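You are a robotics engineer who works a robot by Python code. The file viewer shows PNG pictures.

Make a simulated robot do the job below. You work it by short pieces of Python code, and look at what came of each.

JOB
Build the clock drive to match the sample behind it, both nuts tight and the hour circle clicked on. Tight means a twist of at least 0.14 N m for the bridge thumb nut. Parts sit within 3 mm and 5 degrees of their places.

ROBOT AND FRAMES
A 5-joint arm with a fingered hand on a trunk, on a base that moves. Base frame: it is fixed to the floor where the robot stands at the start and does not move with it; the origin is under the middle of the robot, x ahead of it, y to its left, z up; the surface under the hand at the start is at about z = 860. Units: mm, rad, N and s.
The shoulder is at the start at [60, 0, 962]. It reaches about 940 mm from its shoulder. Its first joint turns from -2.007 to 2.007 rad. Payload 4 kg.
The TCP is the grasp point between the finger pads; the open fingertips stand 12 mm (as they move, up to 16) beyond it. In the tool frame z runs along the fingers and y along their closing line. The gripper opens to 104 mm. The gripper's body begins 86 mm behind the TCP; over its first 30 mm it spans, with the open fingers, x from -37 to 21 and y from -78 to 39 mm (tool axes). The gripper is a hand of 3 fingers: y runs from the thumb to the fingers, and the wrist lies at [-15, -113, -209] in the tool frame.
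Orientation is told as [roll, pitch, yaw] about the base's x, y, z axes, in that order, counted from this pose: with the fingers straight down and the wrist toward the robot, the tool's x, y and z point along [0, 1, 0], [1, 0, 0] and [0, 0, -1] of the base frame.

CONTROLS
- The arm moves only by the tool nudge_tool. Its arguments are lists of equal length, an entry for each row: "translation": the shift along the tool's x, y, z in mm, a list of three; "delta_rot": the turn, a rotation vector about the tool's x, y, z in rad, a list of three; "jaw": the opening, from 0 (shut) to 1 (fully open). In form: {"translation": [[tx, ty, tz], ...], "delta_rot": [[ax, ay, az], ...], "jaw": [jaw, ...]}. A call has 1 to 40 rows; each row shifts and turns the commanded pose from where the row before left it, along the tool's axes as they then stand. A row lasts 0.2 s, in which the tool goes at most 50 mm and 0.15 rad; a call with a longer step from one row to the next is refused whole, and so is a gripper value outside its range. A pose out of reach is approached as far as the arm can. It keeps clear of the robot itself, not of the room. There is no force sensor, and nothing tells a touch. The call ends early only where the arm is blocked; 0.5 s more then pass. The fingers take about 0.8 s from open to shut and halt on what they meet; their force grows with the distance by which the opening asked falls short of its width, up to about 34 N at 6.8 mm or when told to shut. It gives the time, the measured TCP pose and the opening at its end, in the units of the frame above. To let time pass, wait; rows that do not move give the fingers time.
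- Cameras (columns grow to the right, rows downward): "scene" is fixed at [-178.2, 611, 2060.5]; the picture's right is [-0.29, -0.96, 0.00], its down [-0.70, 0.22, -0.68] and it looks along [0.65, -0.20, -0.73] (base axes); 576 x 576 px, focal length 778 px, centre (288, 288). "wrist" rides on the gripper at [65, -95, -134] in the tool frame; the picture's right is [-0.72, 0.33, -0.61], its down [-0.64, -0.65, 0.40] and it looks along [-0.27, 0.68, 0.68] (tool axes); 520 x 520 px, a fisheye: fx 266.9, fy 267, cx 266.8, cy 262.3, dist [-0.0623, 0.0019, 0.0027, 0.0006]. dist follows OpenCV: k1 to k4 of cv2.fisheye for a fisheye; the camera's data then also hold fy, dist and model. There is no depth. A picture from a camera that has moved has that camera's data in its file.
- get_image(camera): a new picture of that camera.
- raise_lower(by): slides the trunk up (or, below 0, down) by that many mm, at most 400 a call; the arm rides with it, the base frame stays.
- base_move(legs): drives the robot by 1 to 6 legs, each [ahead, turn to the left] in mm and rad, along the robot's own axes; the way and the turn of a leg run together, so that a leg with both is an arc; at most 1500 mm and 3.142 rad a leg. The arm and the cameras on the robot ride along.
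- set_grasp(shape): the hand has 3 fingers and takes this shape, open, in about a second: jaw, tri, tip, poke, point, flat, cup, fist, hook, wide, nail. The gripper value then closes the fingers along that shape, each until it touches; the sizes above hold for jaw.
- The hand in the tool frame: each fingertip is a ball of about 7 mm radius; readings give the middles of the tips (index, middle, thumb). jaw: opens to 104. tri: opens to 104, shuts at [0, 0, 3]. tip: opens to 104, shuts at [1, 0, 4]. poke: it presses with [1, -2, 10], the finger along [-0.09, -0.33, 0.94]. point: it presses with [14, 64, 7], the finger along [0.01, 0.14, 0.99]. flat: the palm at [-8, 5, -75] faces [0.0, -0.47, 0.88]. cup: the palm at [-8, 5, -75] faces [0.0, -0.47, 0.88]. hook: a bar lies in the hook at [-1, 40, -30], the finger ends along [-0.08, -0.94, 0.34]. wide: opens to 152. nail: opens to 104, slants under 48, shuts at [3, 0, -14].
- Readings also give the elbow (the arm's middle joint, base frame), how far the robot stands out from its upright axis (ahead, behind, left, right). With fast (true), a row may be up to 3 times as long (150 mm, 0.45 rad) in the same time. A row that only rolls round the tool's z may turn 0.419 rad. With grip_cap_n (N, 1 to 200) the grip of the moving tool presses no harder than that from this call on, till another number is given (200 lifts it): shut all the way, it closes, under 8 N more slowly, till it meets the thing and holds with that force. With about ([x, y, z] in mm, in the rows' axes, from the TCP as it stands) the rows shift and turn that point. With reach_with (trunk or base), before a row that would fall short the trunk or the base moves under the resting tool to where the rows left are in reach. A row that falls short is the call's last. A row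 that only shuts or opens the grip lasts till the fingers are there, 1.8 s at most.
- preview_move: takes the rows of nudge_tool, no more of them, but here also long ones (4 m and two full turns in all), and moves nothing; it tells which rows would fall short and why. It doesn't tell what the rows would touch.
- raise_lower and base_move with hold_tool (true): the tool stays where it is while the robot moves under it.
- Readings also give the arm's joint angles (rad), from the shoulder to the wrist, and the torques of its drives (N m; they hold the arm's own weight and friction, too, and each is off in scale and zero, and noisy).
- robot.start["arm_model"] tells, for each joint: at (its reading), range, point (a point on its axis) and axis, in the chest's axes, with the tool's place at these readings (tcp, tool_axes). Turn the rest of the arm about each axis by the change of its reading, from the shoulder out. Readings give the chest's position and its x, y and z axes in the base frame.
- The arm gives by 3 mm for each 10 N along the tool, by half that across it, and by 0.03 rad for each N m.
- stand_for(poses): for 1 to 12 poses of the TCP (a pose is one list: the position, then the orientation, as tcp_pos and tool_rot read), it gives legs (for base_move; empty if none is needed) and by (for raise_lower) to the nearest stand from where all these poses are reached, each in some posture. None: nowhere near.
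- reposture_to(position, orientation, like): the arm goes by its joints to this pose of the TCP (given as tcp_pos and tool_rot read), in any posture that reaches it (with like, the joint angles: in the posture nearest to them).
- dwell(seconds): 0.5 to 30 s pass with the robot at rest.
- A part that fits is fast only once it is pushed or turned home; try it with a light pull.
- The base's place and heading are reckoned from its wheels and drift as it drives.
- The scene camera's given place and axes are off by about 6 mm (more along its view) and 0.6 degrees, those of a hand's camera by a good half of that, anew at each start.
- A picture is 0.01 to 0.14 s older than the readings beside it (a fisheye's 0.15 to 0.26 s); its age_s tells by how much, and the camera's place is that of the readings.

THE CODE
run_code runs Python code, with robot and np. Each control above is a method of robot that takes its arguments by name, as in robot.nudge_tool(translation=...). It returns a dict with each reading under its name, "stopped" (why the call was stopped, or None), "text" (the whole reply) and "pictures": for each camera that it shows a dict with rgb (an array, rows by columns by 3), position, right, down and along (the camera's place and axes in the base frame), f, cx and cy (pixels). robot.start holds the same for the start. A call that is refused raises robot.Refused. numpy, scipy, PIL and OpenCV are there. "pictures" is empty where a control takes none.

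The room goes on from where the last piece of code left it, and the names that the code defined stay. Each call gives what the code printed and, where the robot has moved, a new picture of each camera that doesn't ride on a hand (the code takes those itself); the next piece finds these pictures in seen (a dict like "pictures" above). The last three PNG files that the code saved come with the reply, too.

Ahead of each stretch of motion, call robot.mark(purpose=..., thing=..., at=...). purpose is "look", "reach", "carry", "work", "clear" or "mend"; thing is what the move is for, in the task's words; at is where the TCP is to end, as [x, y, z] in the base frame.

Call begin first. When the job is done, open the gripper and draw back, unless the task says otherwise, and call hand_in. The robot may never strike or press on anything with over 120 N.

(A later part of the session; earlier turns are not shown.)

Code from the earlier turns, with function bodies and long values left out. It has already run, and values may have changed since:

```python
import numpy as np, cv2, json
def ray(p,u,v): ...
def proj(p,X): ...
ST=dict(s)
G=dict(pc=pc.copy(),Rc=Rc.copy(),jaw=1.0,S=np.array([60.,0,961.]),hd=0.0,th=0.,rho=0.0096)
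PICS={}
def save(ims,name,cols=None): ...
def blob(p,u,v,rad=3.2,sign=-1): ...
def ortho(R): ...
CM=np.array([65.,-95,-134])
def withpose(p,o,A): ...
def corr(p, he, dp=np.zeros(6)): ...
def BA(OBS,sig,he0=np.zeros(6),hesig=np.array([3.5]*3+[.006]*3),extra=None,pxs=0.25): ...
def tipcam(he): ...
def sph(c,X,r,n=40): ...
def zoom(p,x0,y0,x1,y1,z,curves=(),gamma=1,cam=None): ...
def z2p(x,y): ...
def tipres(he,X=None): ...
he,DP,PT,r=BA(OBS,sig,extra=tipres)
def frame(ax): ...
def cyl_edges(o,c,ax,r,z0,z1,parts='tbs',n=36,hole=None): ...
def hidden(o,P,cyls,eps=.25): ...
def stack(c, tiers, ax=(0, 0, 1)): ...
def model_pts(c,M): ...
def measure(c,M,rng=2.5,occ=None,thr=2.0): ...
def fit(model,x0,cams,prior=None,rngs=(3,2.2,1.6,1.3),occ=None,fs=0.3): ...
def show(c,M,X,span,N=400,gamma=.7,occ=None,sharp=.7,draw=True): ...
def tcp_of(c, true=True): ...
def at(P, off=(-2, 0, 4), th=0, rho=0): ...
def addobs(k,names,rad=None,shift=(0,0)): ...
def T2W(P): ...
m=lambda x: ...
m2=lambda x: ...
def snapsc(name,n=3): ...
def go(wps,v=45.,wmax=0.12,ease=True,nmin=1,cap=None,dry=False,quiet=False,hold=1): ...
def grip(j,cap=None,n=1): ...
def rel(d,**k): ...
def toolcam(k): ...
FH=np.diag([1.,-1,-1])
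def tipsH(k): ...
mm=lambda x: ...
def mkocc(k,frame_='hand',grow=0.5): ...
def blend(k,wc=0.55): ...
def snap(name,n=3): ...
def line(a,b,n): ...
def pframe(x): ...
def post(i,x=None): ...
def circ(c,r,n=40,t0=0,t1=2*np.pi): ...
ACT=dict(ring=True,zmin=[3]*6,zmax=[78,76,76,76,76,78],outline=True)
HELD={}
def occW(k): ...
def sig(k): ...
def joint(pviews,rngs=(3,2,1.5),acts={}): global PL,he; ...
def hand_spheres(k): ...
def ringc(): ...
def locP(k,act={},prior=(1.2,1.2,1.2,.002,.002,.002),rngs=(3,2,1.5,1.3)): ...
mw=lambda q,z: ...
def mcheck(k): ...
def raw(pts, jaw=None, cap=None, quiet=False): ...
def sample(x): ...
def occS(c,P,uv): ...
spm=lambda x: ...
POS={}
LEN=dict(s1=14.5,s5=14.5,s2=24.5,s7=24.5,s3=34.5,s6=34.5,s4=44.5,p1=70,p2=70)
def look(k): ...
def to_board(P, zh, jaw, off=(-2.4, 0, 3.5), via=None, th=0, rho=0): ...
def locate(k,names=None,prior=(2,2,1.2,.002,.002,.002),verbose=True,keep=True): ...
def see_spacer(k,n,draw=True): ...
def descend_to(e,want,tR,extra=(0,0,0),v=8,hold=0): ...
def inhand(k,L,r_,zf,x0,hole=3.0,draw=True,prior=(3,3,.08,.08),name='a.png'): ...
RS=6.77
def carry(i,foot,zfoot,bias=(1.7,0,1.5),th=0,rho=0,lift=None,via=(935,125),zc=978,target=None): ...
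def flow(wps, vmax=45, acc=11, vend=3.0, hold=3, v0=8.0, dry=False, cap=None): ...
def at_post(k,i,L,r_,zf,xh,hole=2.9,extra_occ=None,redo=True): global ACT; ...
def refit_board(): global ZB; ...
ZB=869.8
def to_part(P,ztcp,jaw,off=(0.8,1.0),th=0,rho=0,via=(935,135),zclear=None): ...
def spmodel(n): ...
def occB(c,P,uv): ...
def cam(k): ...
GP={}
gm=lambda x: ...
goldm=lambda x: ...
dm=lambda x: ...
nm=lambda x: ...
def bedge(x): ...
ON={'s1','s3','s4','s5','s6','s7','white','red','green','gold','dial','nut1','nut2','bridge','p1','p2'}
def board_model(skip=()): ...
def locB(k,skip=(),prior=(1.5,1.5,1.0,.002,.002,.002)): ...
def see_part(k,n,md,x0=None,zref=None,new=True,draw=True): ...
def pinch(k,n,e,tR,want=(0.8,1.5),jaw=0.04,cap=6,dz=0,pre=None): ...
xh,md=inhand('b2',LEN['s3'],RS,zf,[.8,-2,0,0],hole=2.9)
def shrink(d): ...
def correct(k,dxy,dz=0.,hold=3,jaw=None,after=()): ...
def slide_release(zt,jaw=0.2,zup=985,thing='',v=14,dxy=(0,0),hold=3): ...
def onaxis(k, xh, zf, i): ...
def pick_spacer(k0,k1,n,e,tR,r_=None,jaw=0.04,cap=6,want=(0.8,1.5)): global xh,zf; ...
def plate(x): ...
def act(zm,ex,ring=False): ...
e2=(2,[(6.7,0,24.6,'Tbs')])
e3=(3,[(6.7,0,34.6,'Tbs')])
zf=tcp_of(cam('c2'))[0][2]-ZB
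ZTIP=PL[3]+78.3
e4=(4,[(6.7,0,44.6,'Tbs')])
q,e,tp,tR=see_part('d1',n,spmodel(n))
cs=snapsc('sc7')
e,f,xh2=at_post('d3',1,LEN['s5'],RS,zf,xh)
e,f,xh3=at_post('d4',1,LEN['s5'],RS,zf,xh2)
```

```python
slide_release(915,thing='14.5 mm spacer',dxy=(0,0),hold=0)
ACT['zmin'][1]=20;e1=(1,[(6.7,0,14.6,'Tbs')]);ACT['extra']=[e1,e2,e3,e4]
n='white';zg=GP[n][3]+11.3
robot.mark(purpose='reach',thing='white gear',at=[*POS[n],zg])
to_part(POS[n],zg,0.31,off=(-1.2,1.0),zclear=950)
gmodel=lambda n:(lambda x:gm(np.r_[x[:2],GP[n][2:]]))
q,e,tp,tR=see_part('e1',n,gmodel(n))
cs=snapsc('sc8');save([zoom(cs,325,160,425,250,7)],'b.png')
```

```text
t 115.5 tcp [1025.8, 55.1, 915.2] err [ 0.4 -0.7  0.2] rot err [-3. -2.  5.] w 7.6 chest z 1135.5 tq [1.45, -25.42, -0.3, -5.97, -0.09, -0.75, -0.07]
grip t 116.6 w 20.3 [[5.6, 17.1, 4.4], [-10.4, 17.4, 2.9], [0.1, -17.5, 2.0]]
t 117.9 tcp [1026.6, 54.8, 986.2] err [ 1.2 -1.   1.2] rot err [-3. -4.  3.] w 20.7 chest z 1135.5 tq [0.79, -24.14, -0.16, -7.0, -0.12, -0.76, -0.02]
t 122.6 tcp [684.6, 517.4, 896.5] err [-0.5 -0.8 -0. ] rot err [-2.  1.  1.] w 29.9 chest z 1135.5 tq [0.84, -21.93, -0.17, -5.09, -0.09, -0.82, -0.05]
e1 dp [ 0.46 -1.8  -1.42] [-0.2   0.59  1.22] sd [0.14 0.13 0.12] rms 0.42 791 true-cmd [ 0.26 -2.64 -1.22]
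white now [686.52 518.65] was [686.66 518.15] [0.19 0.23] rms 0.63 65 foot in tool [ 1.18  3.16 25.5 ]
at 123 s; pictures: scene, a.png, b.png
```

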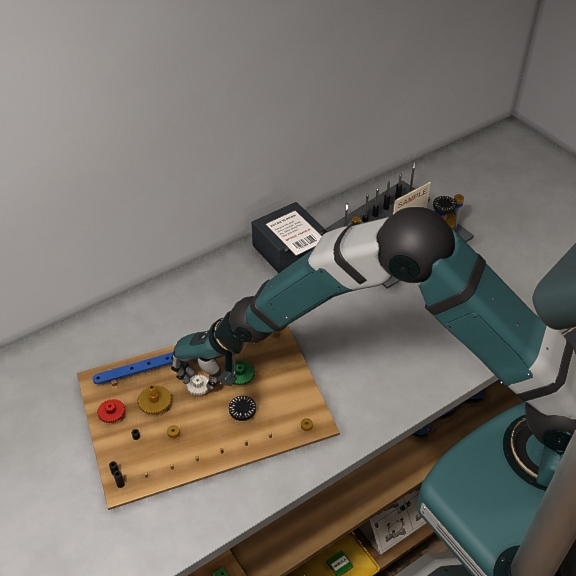

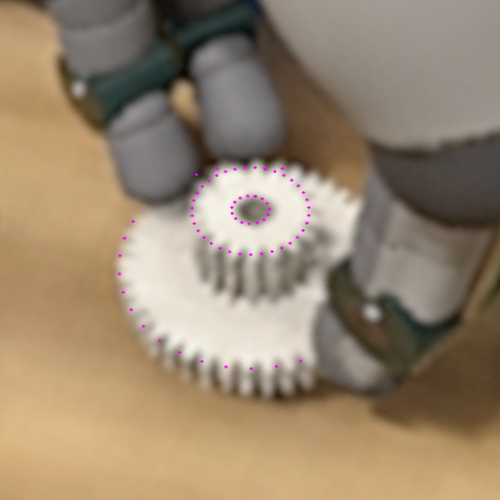

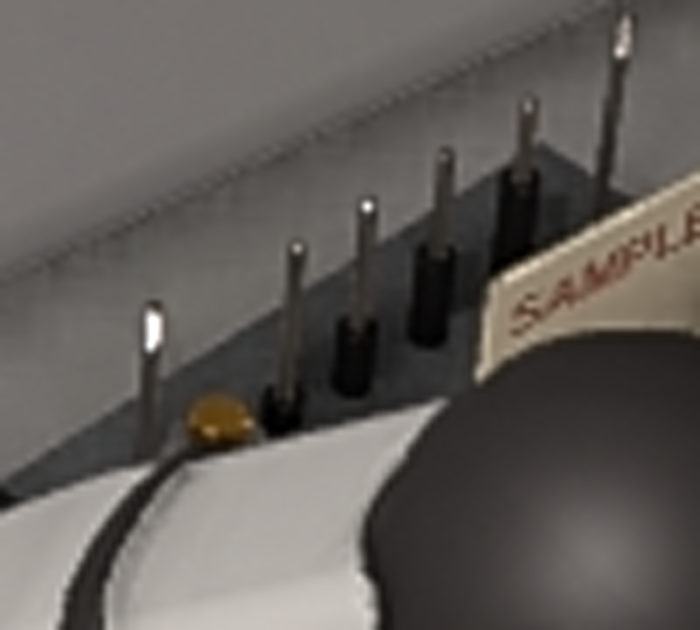

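```python
def occH(k,fingers=True):
    S=hand_spheres(k);L_=S[12:]+[(S[12][0]+[4,3,-11],3.8)]+(S[:12] if fingers else [])
    def occ(c,P,uv):
        o=c['position'];d=P-o;D=np.linalg.norm(d,axis=1);d=d/D[:,None];hh=np.zeros(len(P),bool)
        for s_,r in L_:
            s_=FH@s_;t=d@(s_-o);hh|=(np.linalg.norm(o+d*t[:,None]-s_,axis=1)<r+.7)&(t<D+2)
        return hh
    return occ
def gear_tiers(n):
    x=GP[n];zb=x[3]-6.5
    if n=='gold': return [(x[2],0,6.5,'t'),(x[4],6.5,x[5]-zb,'tbs'),(x[6],x[5]-zb,x[7]-zb,'ts',2.9)]
    return [(x[2],0,6.5,'t'),(x[4],6.5,x[5]-zb,'t',2.9)]
def inhand_t(k,tiers,zf,x0,prior=(3,3,.05,.05),draw=True,name='a.png',span=80):
    h=toolcam(k);md=lambda x:stack([x[0],x[1],-zf],tiers,ax=(x[2],x[3],1));occ=occH(k)
    x,sd,rms,n=fit(md,x0,[h],prior=prior,occ=occ,rngs=(3,2,1.5,1.3))
    print(k,'foot xy(hand)',x[:2],'tilt deg',np.degrees(x[2:4]),'sd',sd[:2],'rms %.2f'%rms,n)
    if draw: save([show(h,md(x),[0,0,-zf+8],span,600,gamma=.8,occ=occ)],name)
    return x
def pick_gear(k0,k1,n,e,tR,want=(-1.2,2.3),jaw=0.04,cap=7,zg=None):
    global zf,xh
    zg=zg or GP[n][3]+11.0
    pinch(k0,n,e,tR,jaw=jaw,cap=cap,want=want,dz=round(zg-(e[2]+ZB),1) if abs(zg-(e[2]+ZB))>.5 else 0)
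    look(k1);ON.discard(n);locB(k1);zf=tcp_of(cam(k1))[0][2]-(GP[n][3]-6.5);print('zf',zf)
    xh=inhand_t(k1,gear_tiers(n),zf,[want[0],-want[1],0,0])
pick_gear('e1','e2','white',e,tR)
```

```text
correct: tang 2.36 (cmd 2.03) rad 0.92 (cmd 0.92)
t 123.3 tcp [685.1, 517.8, 897.2] err [ 1.  -2.4 -0.2] rot err [-3. -0. -0.] w 29.9 chest z 1135.5 tq [0.61, -21.48, -0.22, -4.97, -0.08, -0.87, -0.02]
grip t 124.2 w 11.4 [[5.8, 12.5, 3.7], [-10.4, 11.6, 3.3], [-1.4, -13.6, 3.1]]
[[5.8, 12.5, 3.7], [-10.4, 11.6, 3.3], [-1.4, -13.6, 3.1]]
e2 dp [-0.19 -2.91 -0.54] [ 1.58  1.13 -0.84] sd [0.13 0.13 0.13] rms 0.39 740 true-cmd [ 0.17 -2.88 -0.49]
zf 18.209498805776775
e2 foot xy(hand) [-1.05 -1.7 ] tilt deg [-1.12 -1.86] sd [0.38 0.36] rms 0.49 52
at 125 s; pictures: scene, a.png
```

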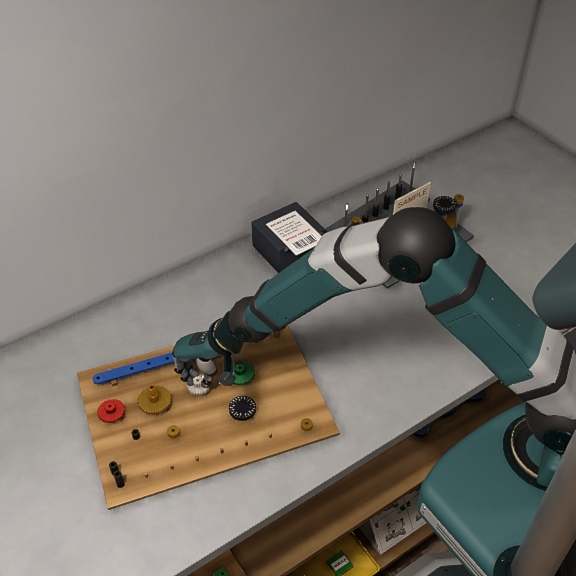

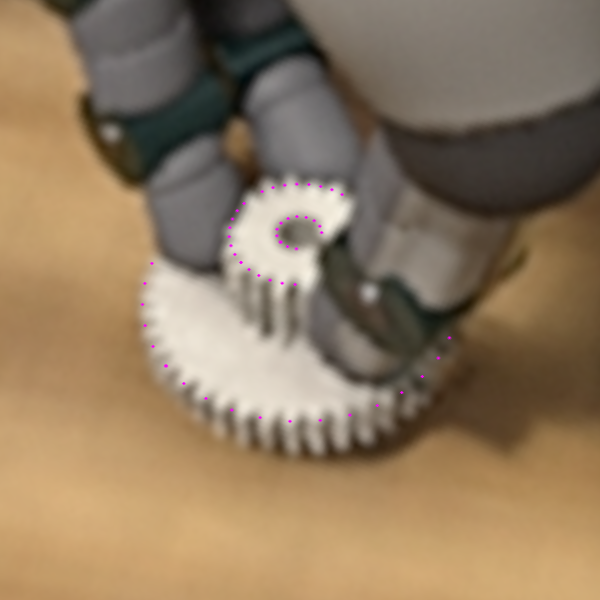

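```python
def at_post_t(k,i,tiers,zf,xh,draw=True,prior=(.8,.8,.03,.03),target=None):
    look(k);print(ST['fingertips'])
    xh=inhand_t(k,tiers,zf,xh,prior=prior,draw=False)
    ax=(xh[2],xh[3],1);HELD[k]=stack([xh[0],xh[1],-zf],[(t[0]+1,t[1],t[2]) for t in tiers],ax=ax)
    M=locP(k);c=cam(k);tp,tR=tcp_of(c);f=tp+tR@FH@np.r_[xh[:2],-zf];e=f-post(i)
    H=stack(f,tiers,ax=tR@FH@ax);a_=tR@FH@ax
    print('foot - post',e[:2],'foot above tip %.1f, above plate %.1f'%(f[2]-ZTIP,e[2]),'world tilt',np.degrees(a_[:2]))
    if draw: save([show(c,M,f+[0,0,-15],190,600,occ=occW(k)),show(c,H,f+[0,0,5],2*tiers[0][0]+30,600,gamma=.7)],'a.png')
    return e,f,xh
robot.mark(purpose='carry',thing='white gear',at=[*post(1)[:2],907])
carry(1,FH@np.r_[xh[:2],-zf],ZTIP+4.5,bias=(-.5,0,0),lift=25)
e,f,xh2=at_post_t('e3',1,gear_tiers('white'),zf,xh)
cs=snapsc('sc9');save([zoom(cs,175,360,225,410,10)],'b.png')
```

```text
t 129.5 tcp [1026.9, 56.9, 976.7] err [ 0.  -0.5  1.9] rot err [-3.  2. -1.] w 11.0 chest z 1135.5 tq [0.68, -25.48, -0.18, -6.77, -0.09, -0.84, -0.02]
[[6.5, 12.3, 4.2], [-10.9, 10.5, 3.1], [1.1, -13.3, 3.1]]
e3 foot xy(hand) [-0.97 -2.02] tilt deg [-1.27  0.91] sd [0.4  0.39] rms 0.54 47
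e3 dp [0.77 0.5  0.76] [-3.1   0.38 -0.39] sd [0.26 0.26 0.34] rms 0.25 271 true-cmd [ 0.4  -0.44  1.22]
foot - post [ 0.2  -0.45] foot above tip 5.7, above plate 84.0 world tilt [-0.85 -1.01]
at 130 s; pictures: scene, a.png, b.png
```

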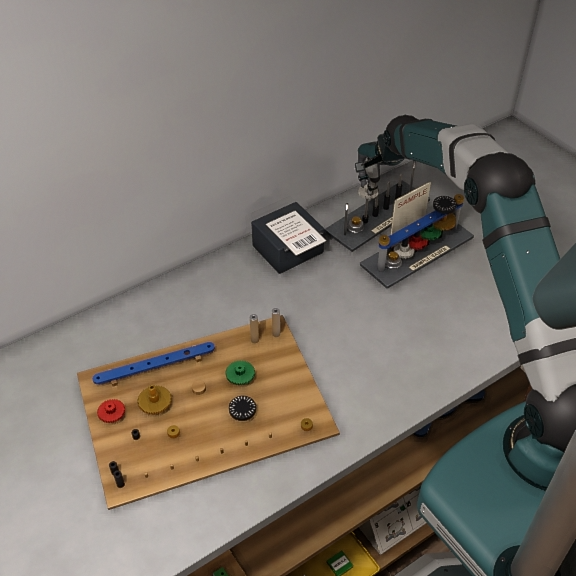

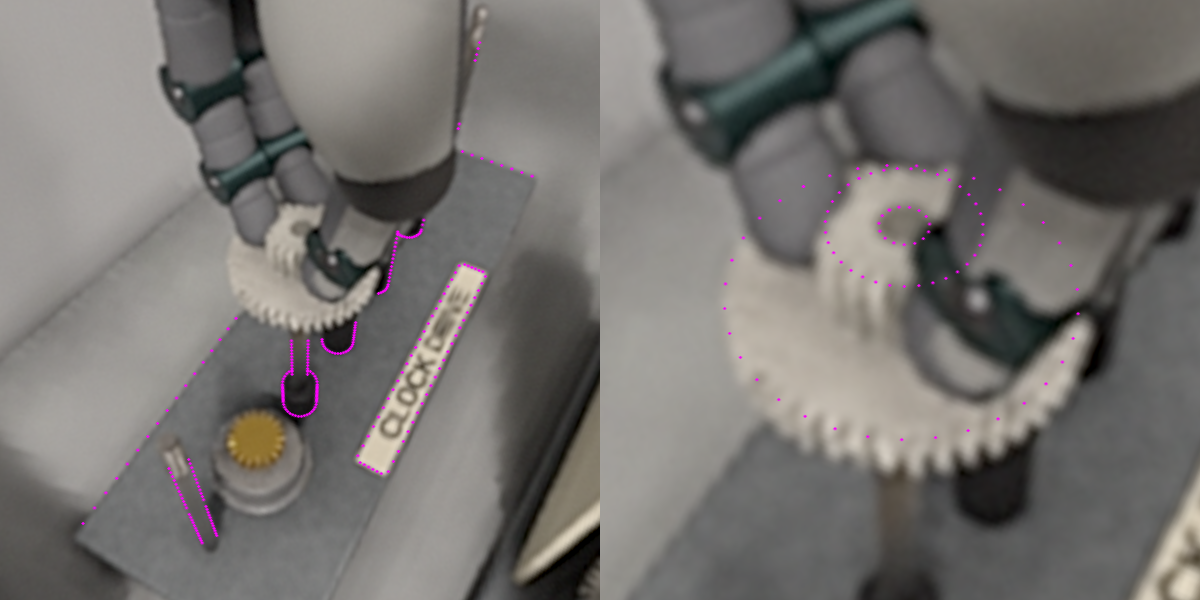

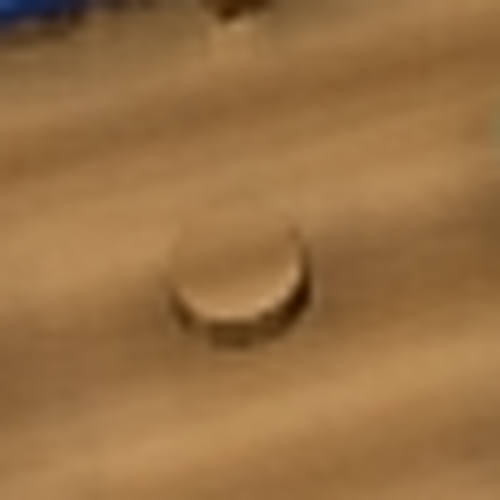

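```python
correct('e3',[0,0],dz=-3,after=(-2,-4.5,-7.5,-11,-14))
e,f,xh3=at_post_t('e4',1,gear_tiers('white'),zf,xh2)
```

```text
correct: tang 0.00 (cmd 0.00) rad 0.00 (cmd 0.00)
t 131.4 tcp [1026.8, 56.7, 958.1] err [-0.1 -0.7  0.3] rot err [-3.  2. -1.] w 9.3 chest z 1135.5 tq [1.5, -25.47, -0.31, -7.0, -0.11, -1.01, -0.08]
[[7.3, 11.8, 3.7], [-10.9, 10.5, 3.1], [-0.8, -13.1, 3.5]]
e4 foot xy(hand) [ 0.03 -1.85] tilt deg [-3.23  0.99] sd [0.66 0.42] rms 0.58 47
e4 dp [ 0.81  0.13 -0.2 ] [-2.59  0.65  1.12] sd [0.43 0.26 0.34] rms 0.30 225 true-cmd [ 0.55  0.34 -0.07]
foot - post [0.17 1.35] foot above tip -12.6, above plate 65.7 world tilt [-0.89 -3.03]
at 131 s; pictures: scene, a.png
```

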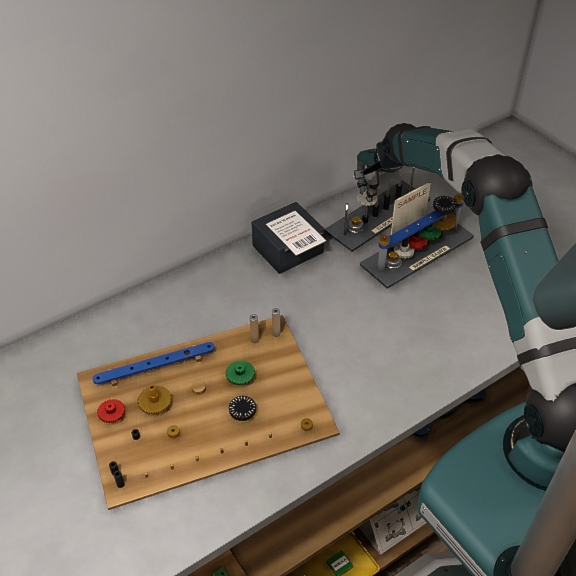

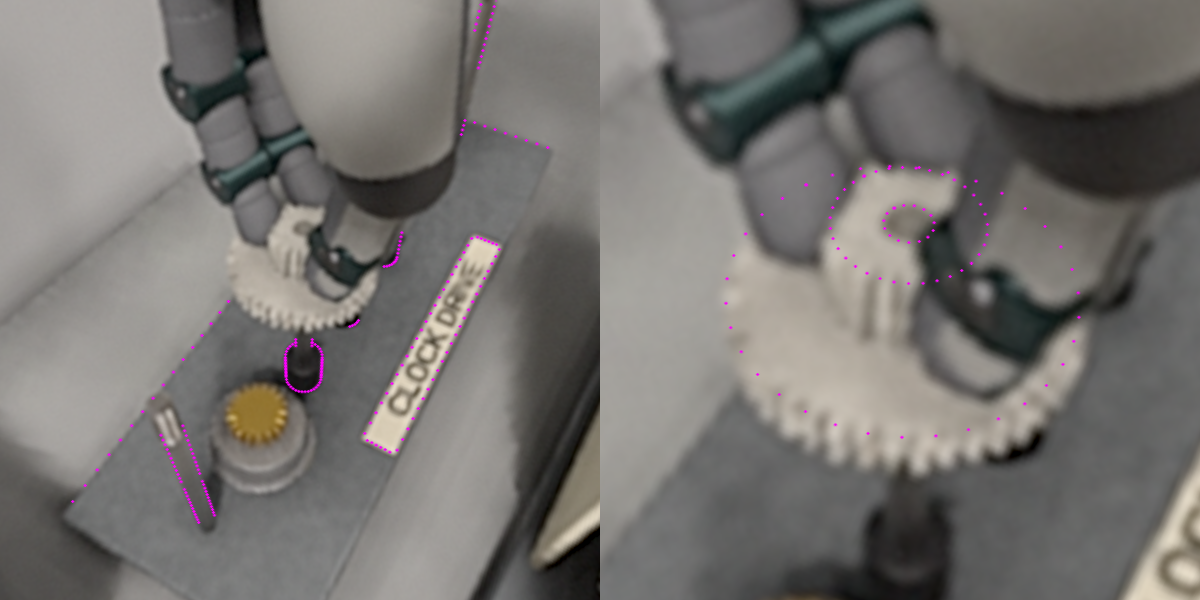

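```python
p0=G['pc'].copy();j=G['jaw'];zs=p0[2]-(e[2]-14.6)
raw([p0+[0,-.3,-5],p0+[0,-.5,-14],p0+[0,-.5,-25],[p0[0],p0[1]-.5,zs+17],[p0[0],p0[1]-.5,zs+12],[p0[0],p0[1]-.5,zs+9],[p0[0],p0[1]-.5,zs+6.5],[p0[0],p0[1]-.5,zs+4]]+[[p0[0],p0[1]-.5,zs+2]]*4)
e,f,xh4=at_post_t('e5',1,gear_tiers('white'),zf,xh2)
```

```text
t 133.9 tcp [1027.6, 57.5, 909.2] err [0.7 0.6 0.5] rot err [-3.  4.  0.] w 9.9 chest z 1135.5 tq [2.57, -25.48, -0.28, -6.65, -0.11, -1.37, -0.12]
[[7.3, 11.8, 3.7], [-10.9, 10.5, 3.1], [-0.4, -14.3, 3.2]]
e5 foot xy(hand) [-0.8  -2.25] tilt deg [-0.19  3.09] sd [0.67 0.78] rms 0.65 46
e5 dp [ 0.2  -0.25  1.99] [-0.1  -0.59  1.09] sd [0.26 0.13 0.29] rms 0.31 175 true-cmd [0.75 0.46 1.74]
foot - post [0.78 0.2 ] foot above tip -59.9, above plate 18.4 world tilt [-3.03 -0.16]
at 134 s; pictures: scene, a.png
```

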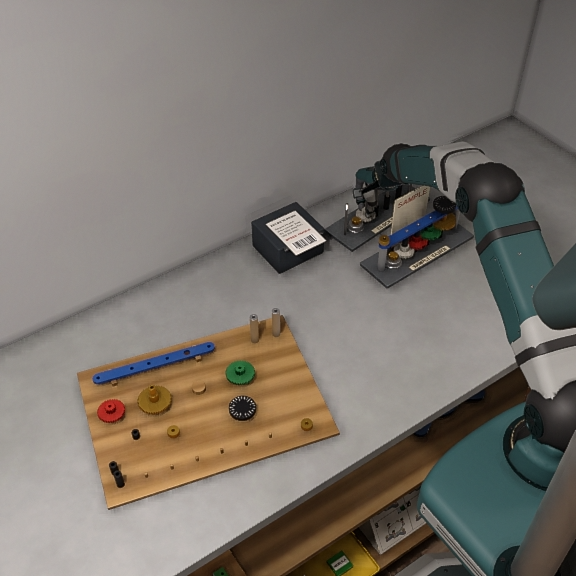

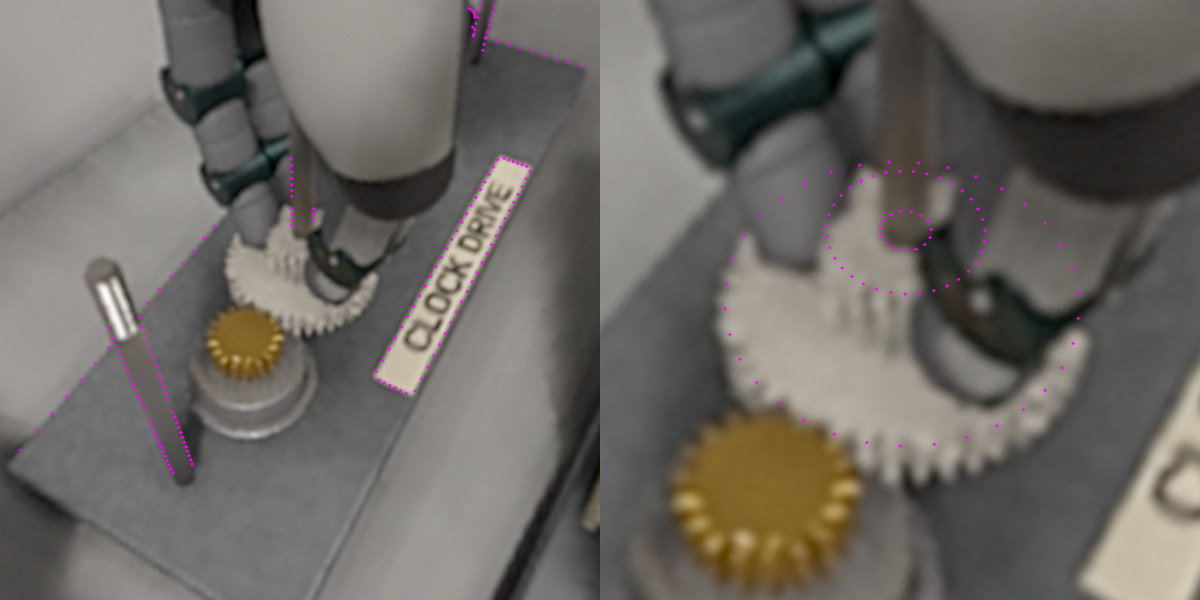

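```python
slide_release(2000,jaw=0.24,thing='white gear')
ACT['zmin'][1]=38;ACT['extra']=[e2,e3,e4]
def seat(k,i,tiers,z0,new=True,span=110,zc=10):
    if new: look(k);locP(k)
    c=cam(k);occ=lambda c,P,uv:occW(k)(c,P,uv)|hidden(c['position'],P,[(post(j),(0,0,1),3.6,0,78) for j in range(6)])
    md=lambda x:stack(post(i)+[0,0,x[0]],tiers)
    x,sd,rms,n=fit(md,[z0],[c],occ=occ,prior=[5],rngs=(4,3,2,1.3));print('seat above plate',x,sd,rms,n)
    save([show(c,md(x),post(i)+[0,0,z0+zc],span,700,occ=occ)],'a.png')
seat('e6',1,[t[:4] for t in gear_tiers('white')],14.6)
```

```text
grip t 135.1 w 25.4 [[5.9, 19.1, 4.3], [-11.4, 18.4, 4.4], [-0.5, -20.4, 3.5]]
t 136.8 tcp [1026.7, 57.9, 986.2] err [-0.2  1.   1.2] rot err [-3.  2.  0.] w 25.5 chest z 1135.5 tq [0.95, -24.4, -0.45, -6.93, -0.1, -0.91, -0.02]
e6 dp [-0.73  1.41  0.43] [-3.48  0.06  0.76] sd [0.29 0.31 0.39] rms 0.31 236 true-cmd [-0.71  1.04  1.49]
seat above plate [15.04] [0.56] 0.700138404072459 60
at 137 s; pictures: scene, a.png
```

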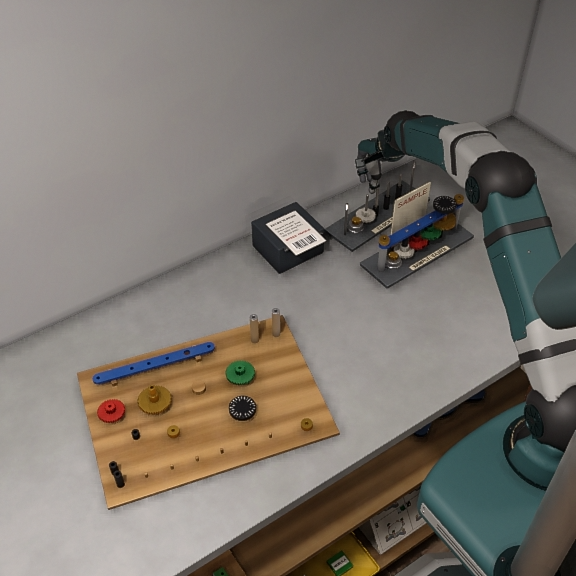

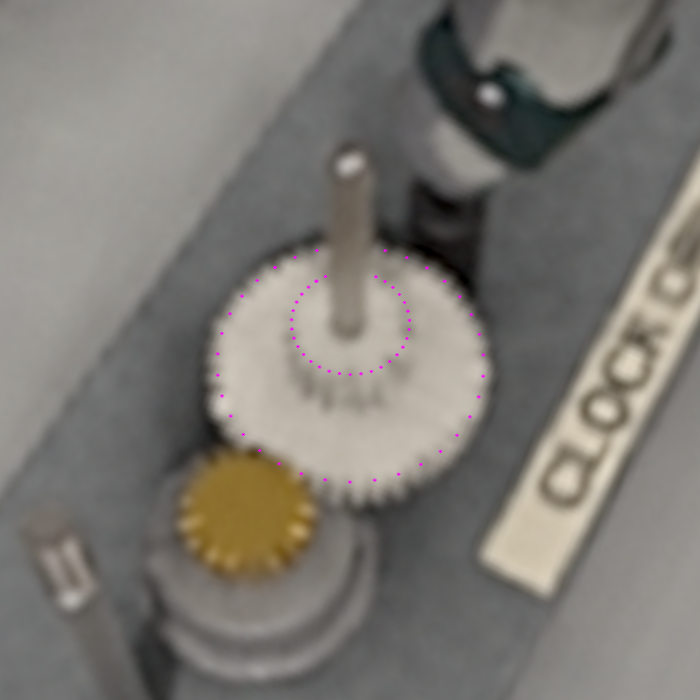

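```python
n='red';zg=GP[n][3]+11.8
robot.mark(purpose='reach',thing='red gear',at=[*POS[n],zg])
to_part(POS[n],zg,0.31,off=(-2.2,0.8),zclear=950)
q,e,tp,tR=see_part('f1',n,gmodel(n))
```

```text
t 142.3 tcp [674.8, 679.8, 897.6] err [-0.4 -1.5  1.4] rot err [-1.  1. -2.] w 32.5 chest z 1135.5 tq [0.79, -25.89, -0.08, -6.5, -0.09, -0.84, -0.06]
f1 dp [ 0.29 -3.64 -0.02] [-0.39  0.24 -1.07] sd [0.16 0.25 0.12] rms 0.52 562 true-cmd [-0.45 -4.32  0.29]
red now [677.66 681.56] was [677.51 680.79] [0.23 0.22] rms 0.61 63 foot in tool [ 0.    5.44 26.69]
at 142 s; pictures: scene, a.png
```

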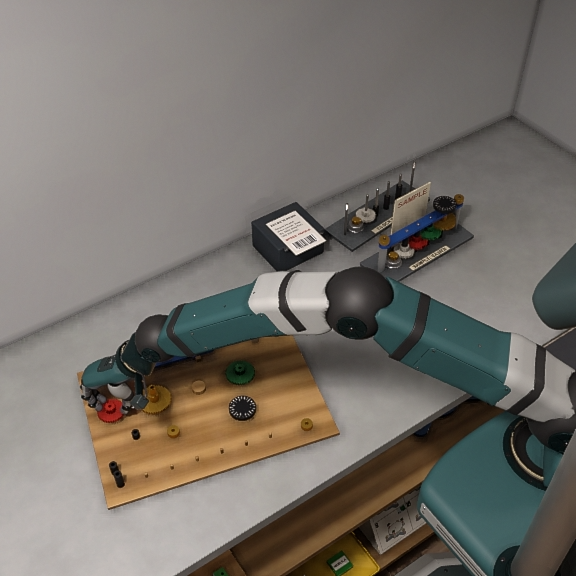

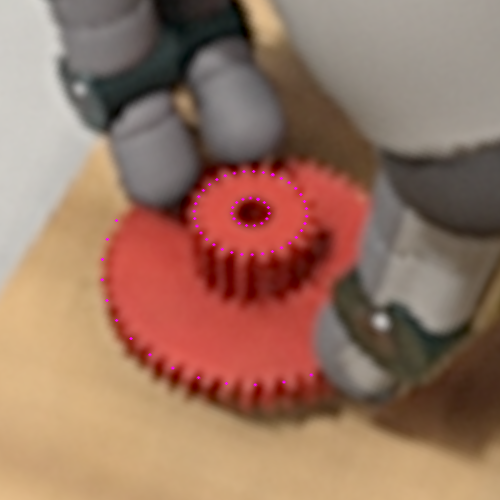

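```python
for n_ in ('red','green'): GP[n_][3]=885.3;GP[n_][5]=897.3
GP['red'][:2]=POS['red']=fit(gmodel('red'),q,[cam('f1')],occ=mkocc('f1','world'),rngs=(2,1.3))[0]
e=tR.T@(np.r_[POS['red'],ZB]-tp);print(e)
pick_gear('f1','f2','red',e,tR)
```

```text
[ 0.49  4.61 26.69]
correct: tang 1.64 (cmd 0.99) rad 2.35 (cmd 1.70)
t 143.0 tcp [674.8, 681.6, 896.6] err [-0.4 -1.6  0.4] rot err [-1.  1. -4.] w 32.5 chest z 1135.5 tq [0.8, -25.67, -0.42, -6.35, -0.1, -0.82, -0.04]
grip t 144.3 w 11.8 [[7.4, 10.5, 4.0], [-11.0, 11.2, 3.2], [-1.0, -14.5, 3.4]]
[[7.4, 10.5, 4.0], [-11.0, 11.2, 3.2], [-1.0, -14.5, 3.4]]
f2 dp [ 0.45 -3.27 -1.41] [-0.96 -0.41 -1.83] sd [0.14 0.32 0.12] rms 0.46 502 true-cmd [ 0.21 -4.05 -0.49]
zf 16.911810704680192
f2 foot xy(hand) [-1.24 -0.33] tilt deg [-0.17  0.27] sd [0.45 0.35] rms 0.57 54
at 145 s; pictures: scene, a.png
```

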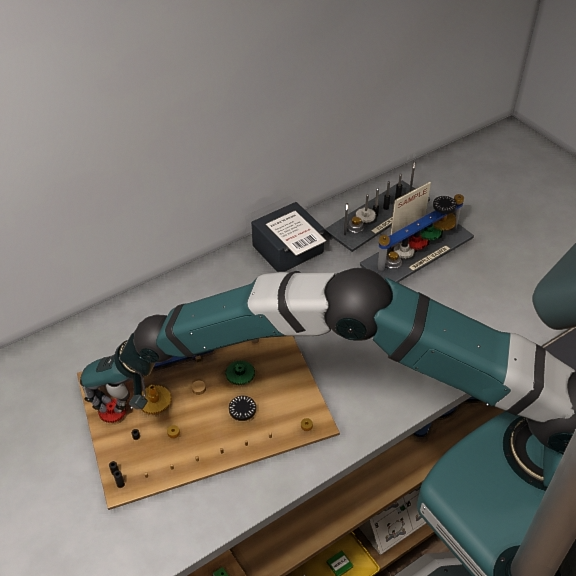

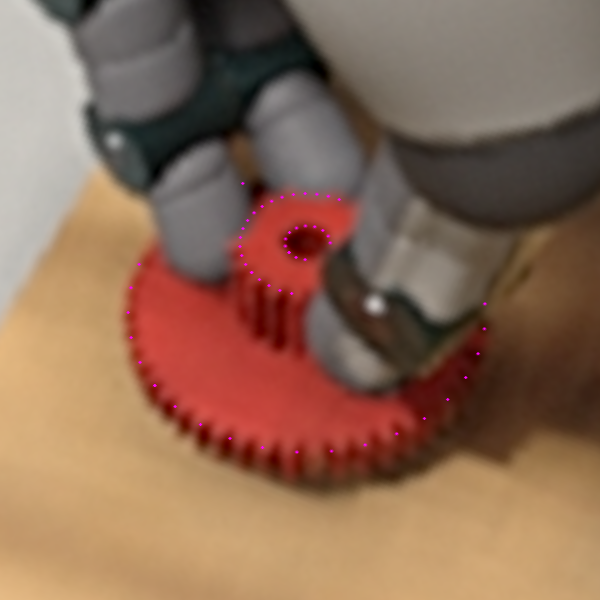

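```python
robot.mark(purpose='carry',thing='red gear',at=[*post(2)[:2],917])
carry(2,FH@np.r_[xh[:2],-zf],ZTIP+3.5,bias=(-.3,0,0),lift=30)
e,f,xh2=at_post_t('f3',2,gear_tiers('red'),zf,xh)
```

```text
t 150.5 tcp [1044.2, 25.5, 974.1] err [ 1.8 -2.   1.6] rot err [-1.  0.  1.] w 10.8 chest z 1135.5 tq [0.78, -26.17, -0.29, -6.88, -0.11, -0.86, -0.05]
[[7.4, 10.5, 4.0], [-11.0, 11.2, 3.2], [0.6, -13.8, 2.6]]
f3 foot xy(hand) [-0.96 -0.36] tilt deg [-0.89 -1.86] sd [0.44 0.34] rms 0.58 44
f3 dp [ 1.   -0.31  0.57] [-1.37  0.12 -0.24] sd [0.23 0.27 0.3 ] rms 0.31 266 true-cmd [ 1.61 -1.    1.18]
foot - post [ 1.35 -0.75] foot above tip 4.7, above plate 83.0 world tilt [ 1.8  -0.86]
at 151 s; pictures: scene, a.png
```

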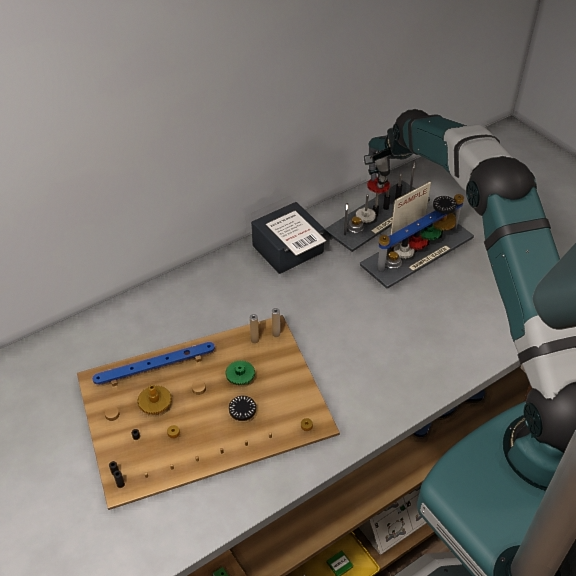

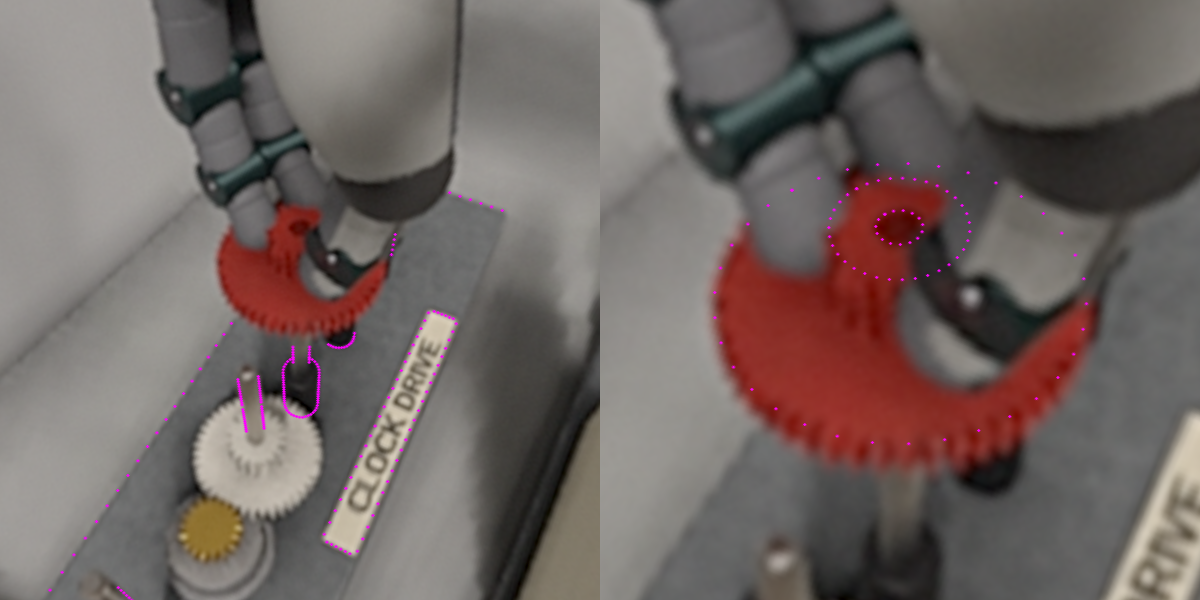

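```python
correct('f3',[-1.1,.45],dz=-2.5,after=(-1.5,-3.5,-6,-9,-12))
e,f,xh3=at_post_t('f4',2,gear_tiers('red'),zf,xh2)
```

```text
correct: tang 0.42 (cmd 0.19) rad -1.11 (cmd -0.50)
t 152.8 tcp [1043.4, 28.2, 968.8] err [ 1.5  0.5 10.8] rot err [-1. -7.  0.] w 11.0 chest z 1135.3 tq [1.62, -15.54, -0.37, -1.02, -0.11, 0.47, -0.2]
[[5.5, 11.6, 3.8], [-11.3, 9.8, 3.0], [0.6, -13.8, 2.6]]
f4 foot xy(hand) [-1.09 -0.29] tilt deg [-0.32 -1.87] sd [0.45 0.36] rms 0.61 49
f4 dp [-0.05  0.18 -2.55] [-2.78 -5.6   8.18] sd [0.62 0.49 0.87] rms 0.43 220 true-cmd [ 1.35 -0.24  3.16]
foot - post [0.69 0.05] foot above tip -7.8, above plate 70.5 world tilt [ 1.34 -0.16]
at 153 s; pictures: scene, a.png
```

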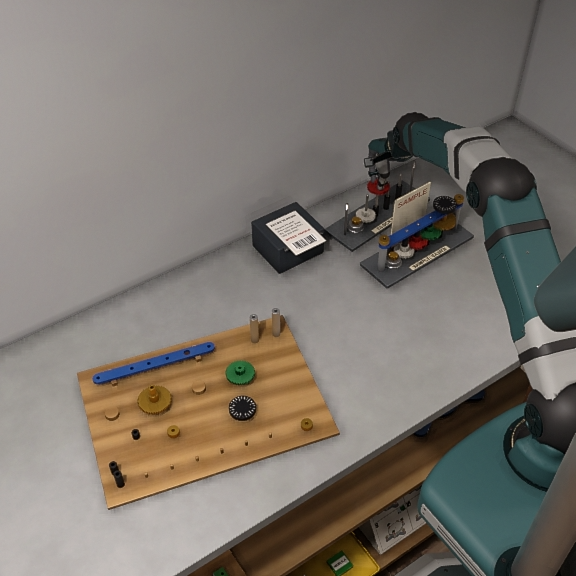

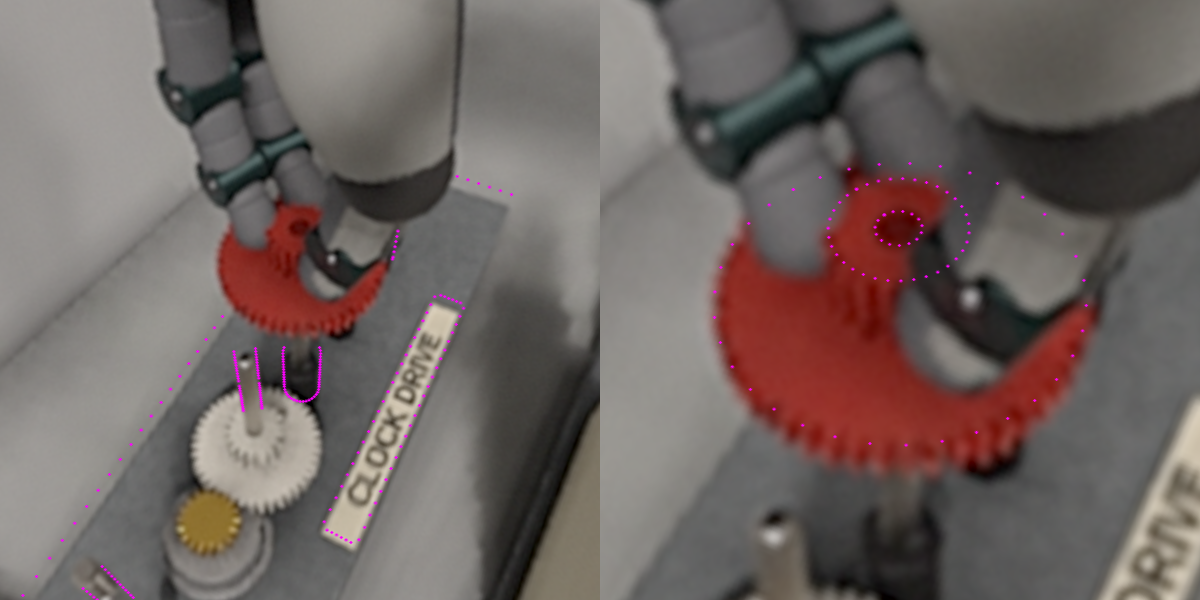

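```python
def unblend(k):
    p=PICS[k];o,A=p['raw'];p.update(position=o,right=A[:,0],down=A[:,1],along=A[:,2]);DP[k]=np.zeros(6)
_snap2=snap
def snap(name,n=3):
    p=_snap2(name,n)
    if np.linalg.norm(p['raw'][0]-(p['pc']+p['Rc']@CM))>4.5: unblend(name)
    return p
unblend('f4');M=locP('f4',prior=(2,2,2,.003,.003,.003));c=cam('f4');tp,tR=tcp_of(c)
f=tp+tR@FH@np.r_[xh3[:2],-zf];print(f-post(2),f[2]-ZTIP)
for k in('f2','f3','f4'):
    h=toolcam(k);uv=proj(h,[xh3[0],xh3[1],-zf+18.5]);b=blob(PICS[k],*uv,rad=5.5);o,d=ray(h,*b);print(k,'hole top',o+d*(-zf+18.5-o[2])/d[2])
for k in('e2','e3'):
    h=toolcam(k);uv=proj(h,[-1,-2,-18.2+18.5]);b=blob(PICS[k],*uv,rad=5.5);o,d=ray(h,*b);print(k,'hole top',o+d*(-18.2+18.5-o[2])/d[2])
save([show(c,M,f+[0,0,-15],190,700,occ=occW('f4'))],'a.png')
```

```text
f4 dp [0.91 1.23 0.31] [ 0.6  -0.07 -0.06] sd [0.28 0.22 0.29] rms 0.30 257 true-cmd [ 1.08 -0.5  11.37]
[ 0.38 -0.19 78.67] 0.3706439680636322
f2 hole top [-1.21  0.26  1.59]
Traceback (most recent call last):
  File "code91", line 12, in <module>
    h=toolcam(k);uv=proj(h,[xh3[0],xh3[1],-zf+18.5]);b=blob(PICS[k],*uv,rad=5.5);o,d=ray(h,*b);print(k,'hole top',o+d*(-zf+18.5-o[2])/d[2])
                                                                                     ~~~^^^^^^
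TypeError: Value after * must be an iterable, not NoneType
at 153 s; pictures: none, as the robot has not moved
```

```python
robot.mark(purpose='mend',thing='red gear, caught on the shaft tip',at=(G['pc']+[0,0,12]).tolist())
p0=G['pc'].copy()
raw([p0+[0,0,6],p0+[-.2,.1,11],p0+[-.5,.2,12.5]]+[p0+[-.5,.2,12.5]]*3)
zf=17.7
e,f,xh2=at_post_t('f5',2,gear_tiers('red'),zf,xh3)
```

```text
t 154.1 tcp [1042.6, 26.5, 972.5] err [ 1.2 -1.4  2. ] rot err [-2. -1.  1.] w 10.7 chest z 1135.9 tq [0.86, -25.76, -0.16, -6.94, -0.1, -0.87, -0.06]
[[5.3, 12.1, 4.3], [-11.1, 11.3, 3.4], [-0.7, -13.6, 1.6]]
f5 foot xy(hand) [-2.   -0.45] tilt deg [ 0.13 -5.24] sd [0.36 0.35] rms 0.49 47
f5 dp [ 0.39 -0.13  0.61] [-0.31 -0.07  0.02] sd [0.22 0.19 0.25] rms 0.30 262 true-cmd [ 1.39 -1.01  1.25]
foot - post [ 0.18 -1.41] foot above tip 2.0, above plate 80.3 world tilt [5.26 0.02]
at 154 s; pictures: scene, a.png
```

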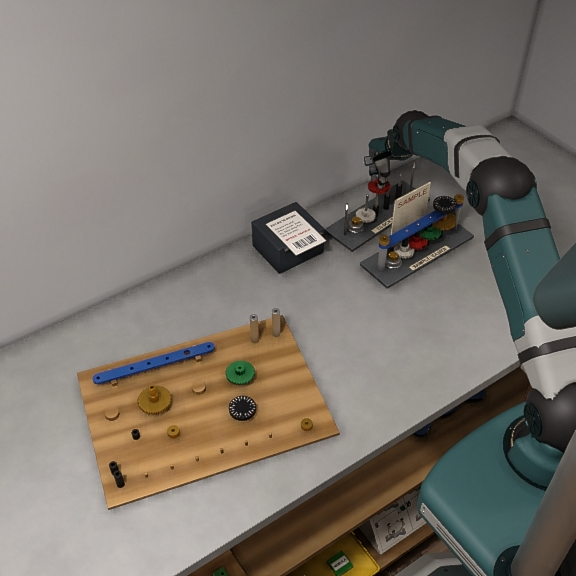

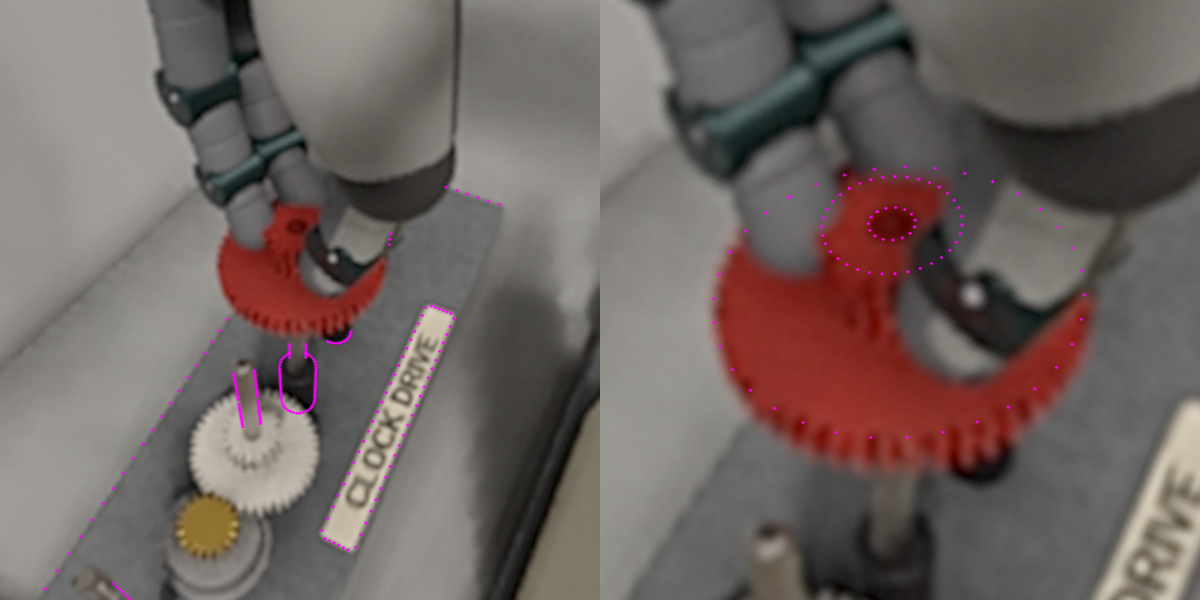

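```python
def repitch(foot,th):
    # new TCP for a changed pitch with the tool point 'foot' kept in place
    P=G['pc']+G['Rc']@foot;return at(P,foot,th,G['rho'])
p1=repitch(FH@np.r_[xh2[:2],-zf],0.05)+[-.4,.9,0]
p0=G['pc'].copy();raw([[*(p0*.5+p1*.5),.025,0],[*(p0*.12+p1*.88),.044,0]]+[[*p1,.05,0]]*4)
e,f,xh2=at_post_t('f6',2,gear_tiers('red'),zf,xh2)
```

```text
t 155.4 tcp [1039.3, 27.1, 972.1] err [-0.8 -1.8  1.6] rot err [ 0.  4. -1.] w 10.7 chest z 1135.9 tq [0.87, -24.79, -0.3, -6.94, -0.09, -0.86, -0.04]
[[5.3, 12.1, 4.3], [-11.1, 11.3, 3.4], [0.4, -12.6, 1.7]]
f6 foot xy(hand) [-1.96  0.11] tilt deg [ 0.26 -5.61] sd [0.53 0.39] rms 0.60 45
f6 dp [-0.22  0.31  0.96] [-0.48  0.67 -0.81] sd [0.29 0.2  0.31] rms 0.30 259 true-cmd [-0.52 -0.59  1.06]
foot - post [-2.72  0.  ] foot above tip 1.7, above plate 80.0 world tilt [2.85 0.18]
at 155 s; pictures: scene, a.png
```

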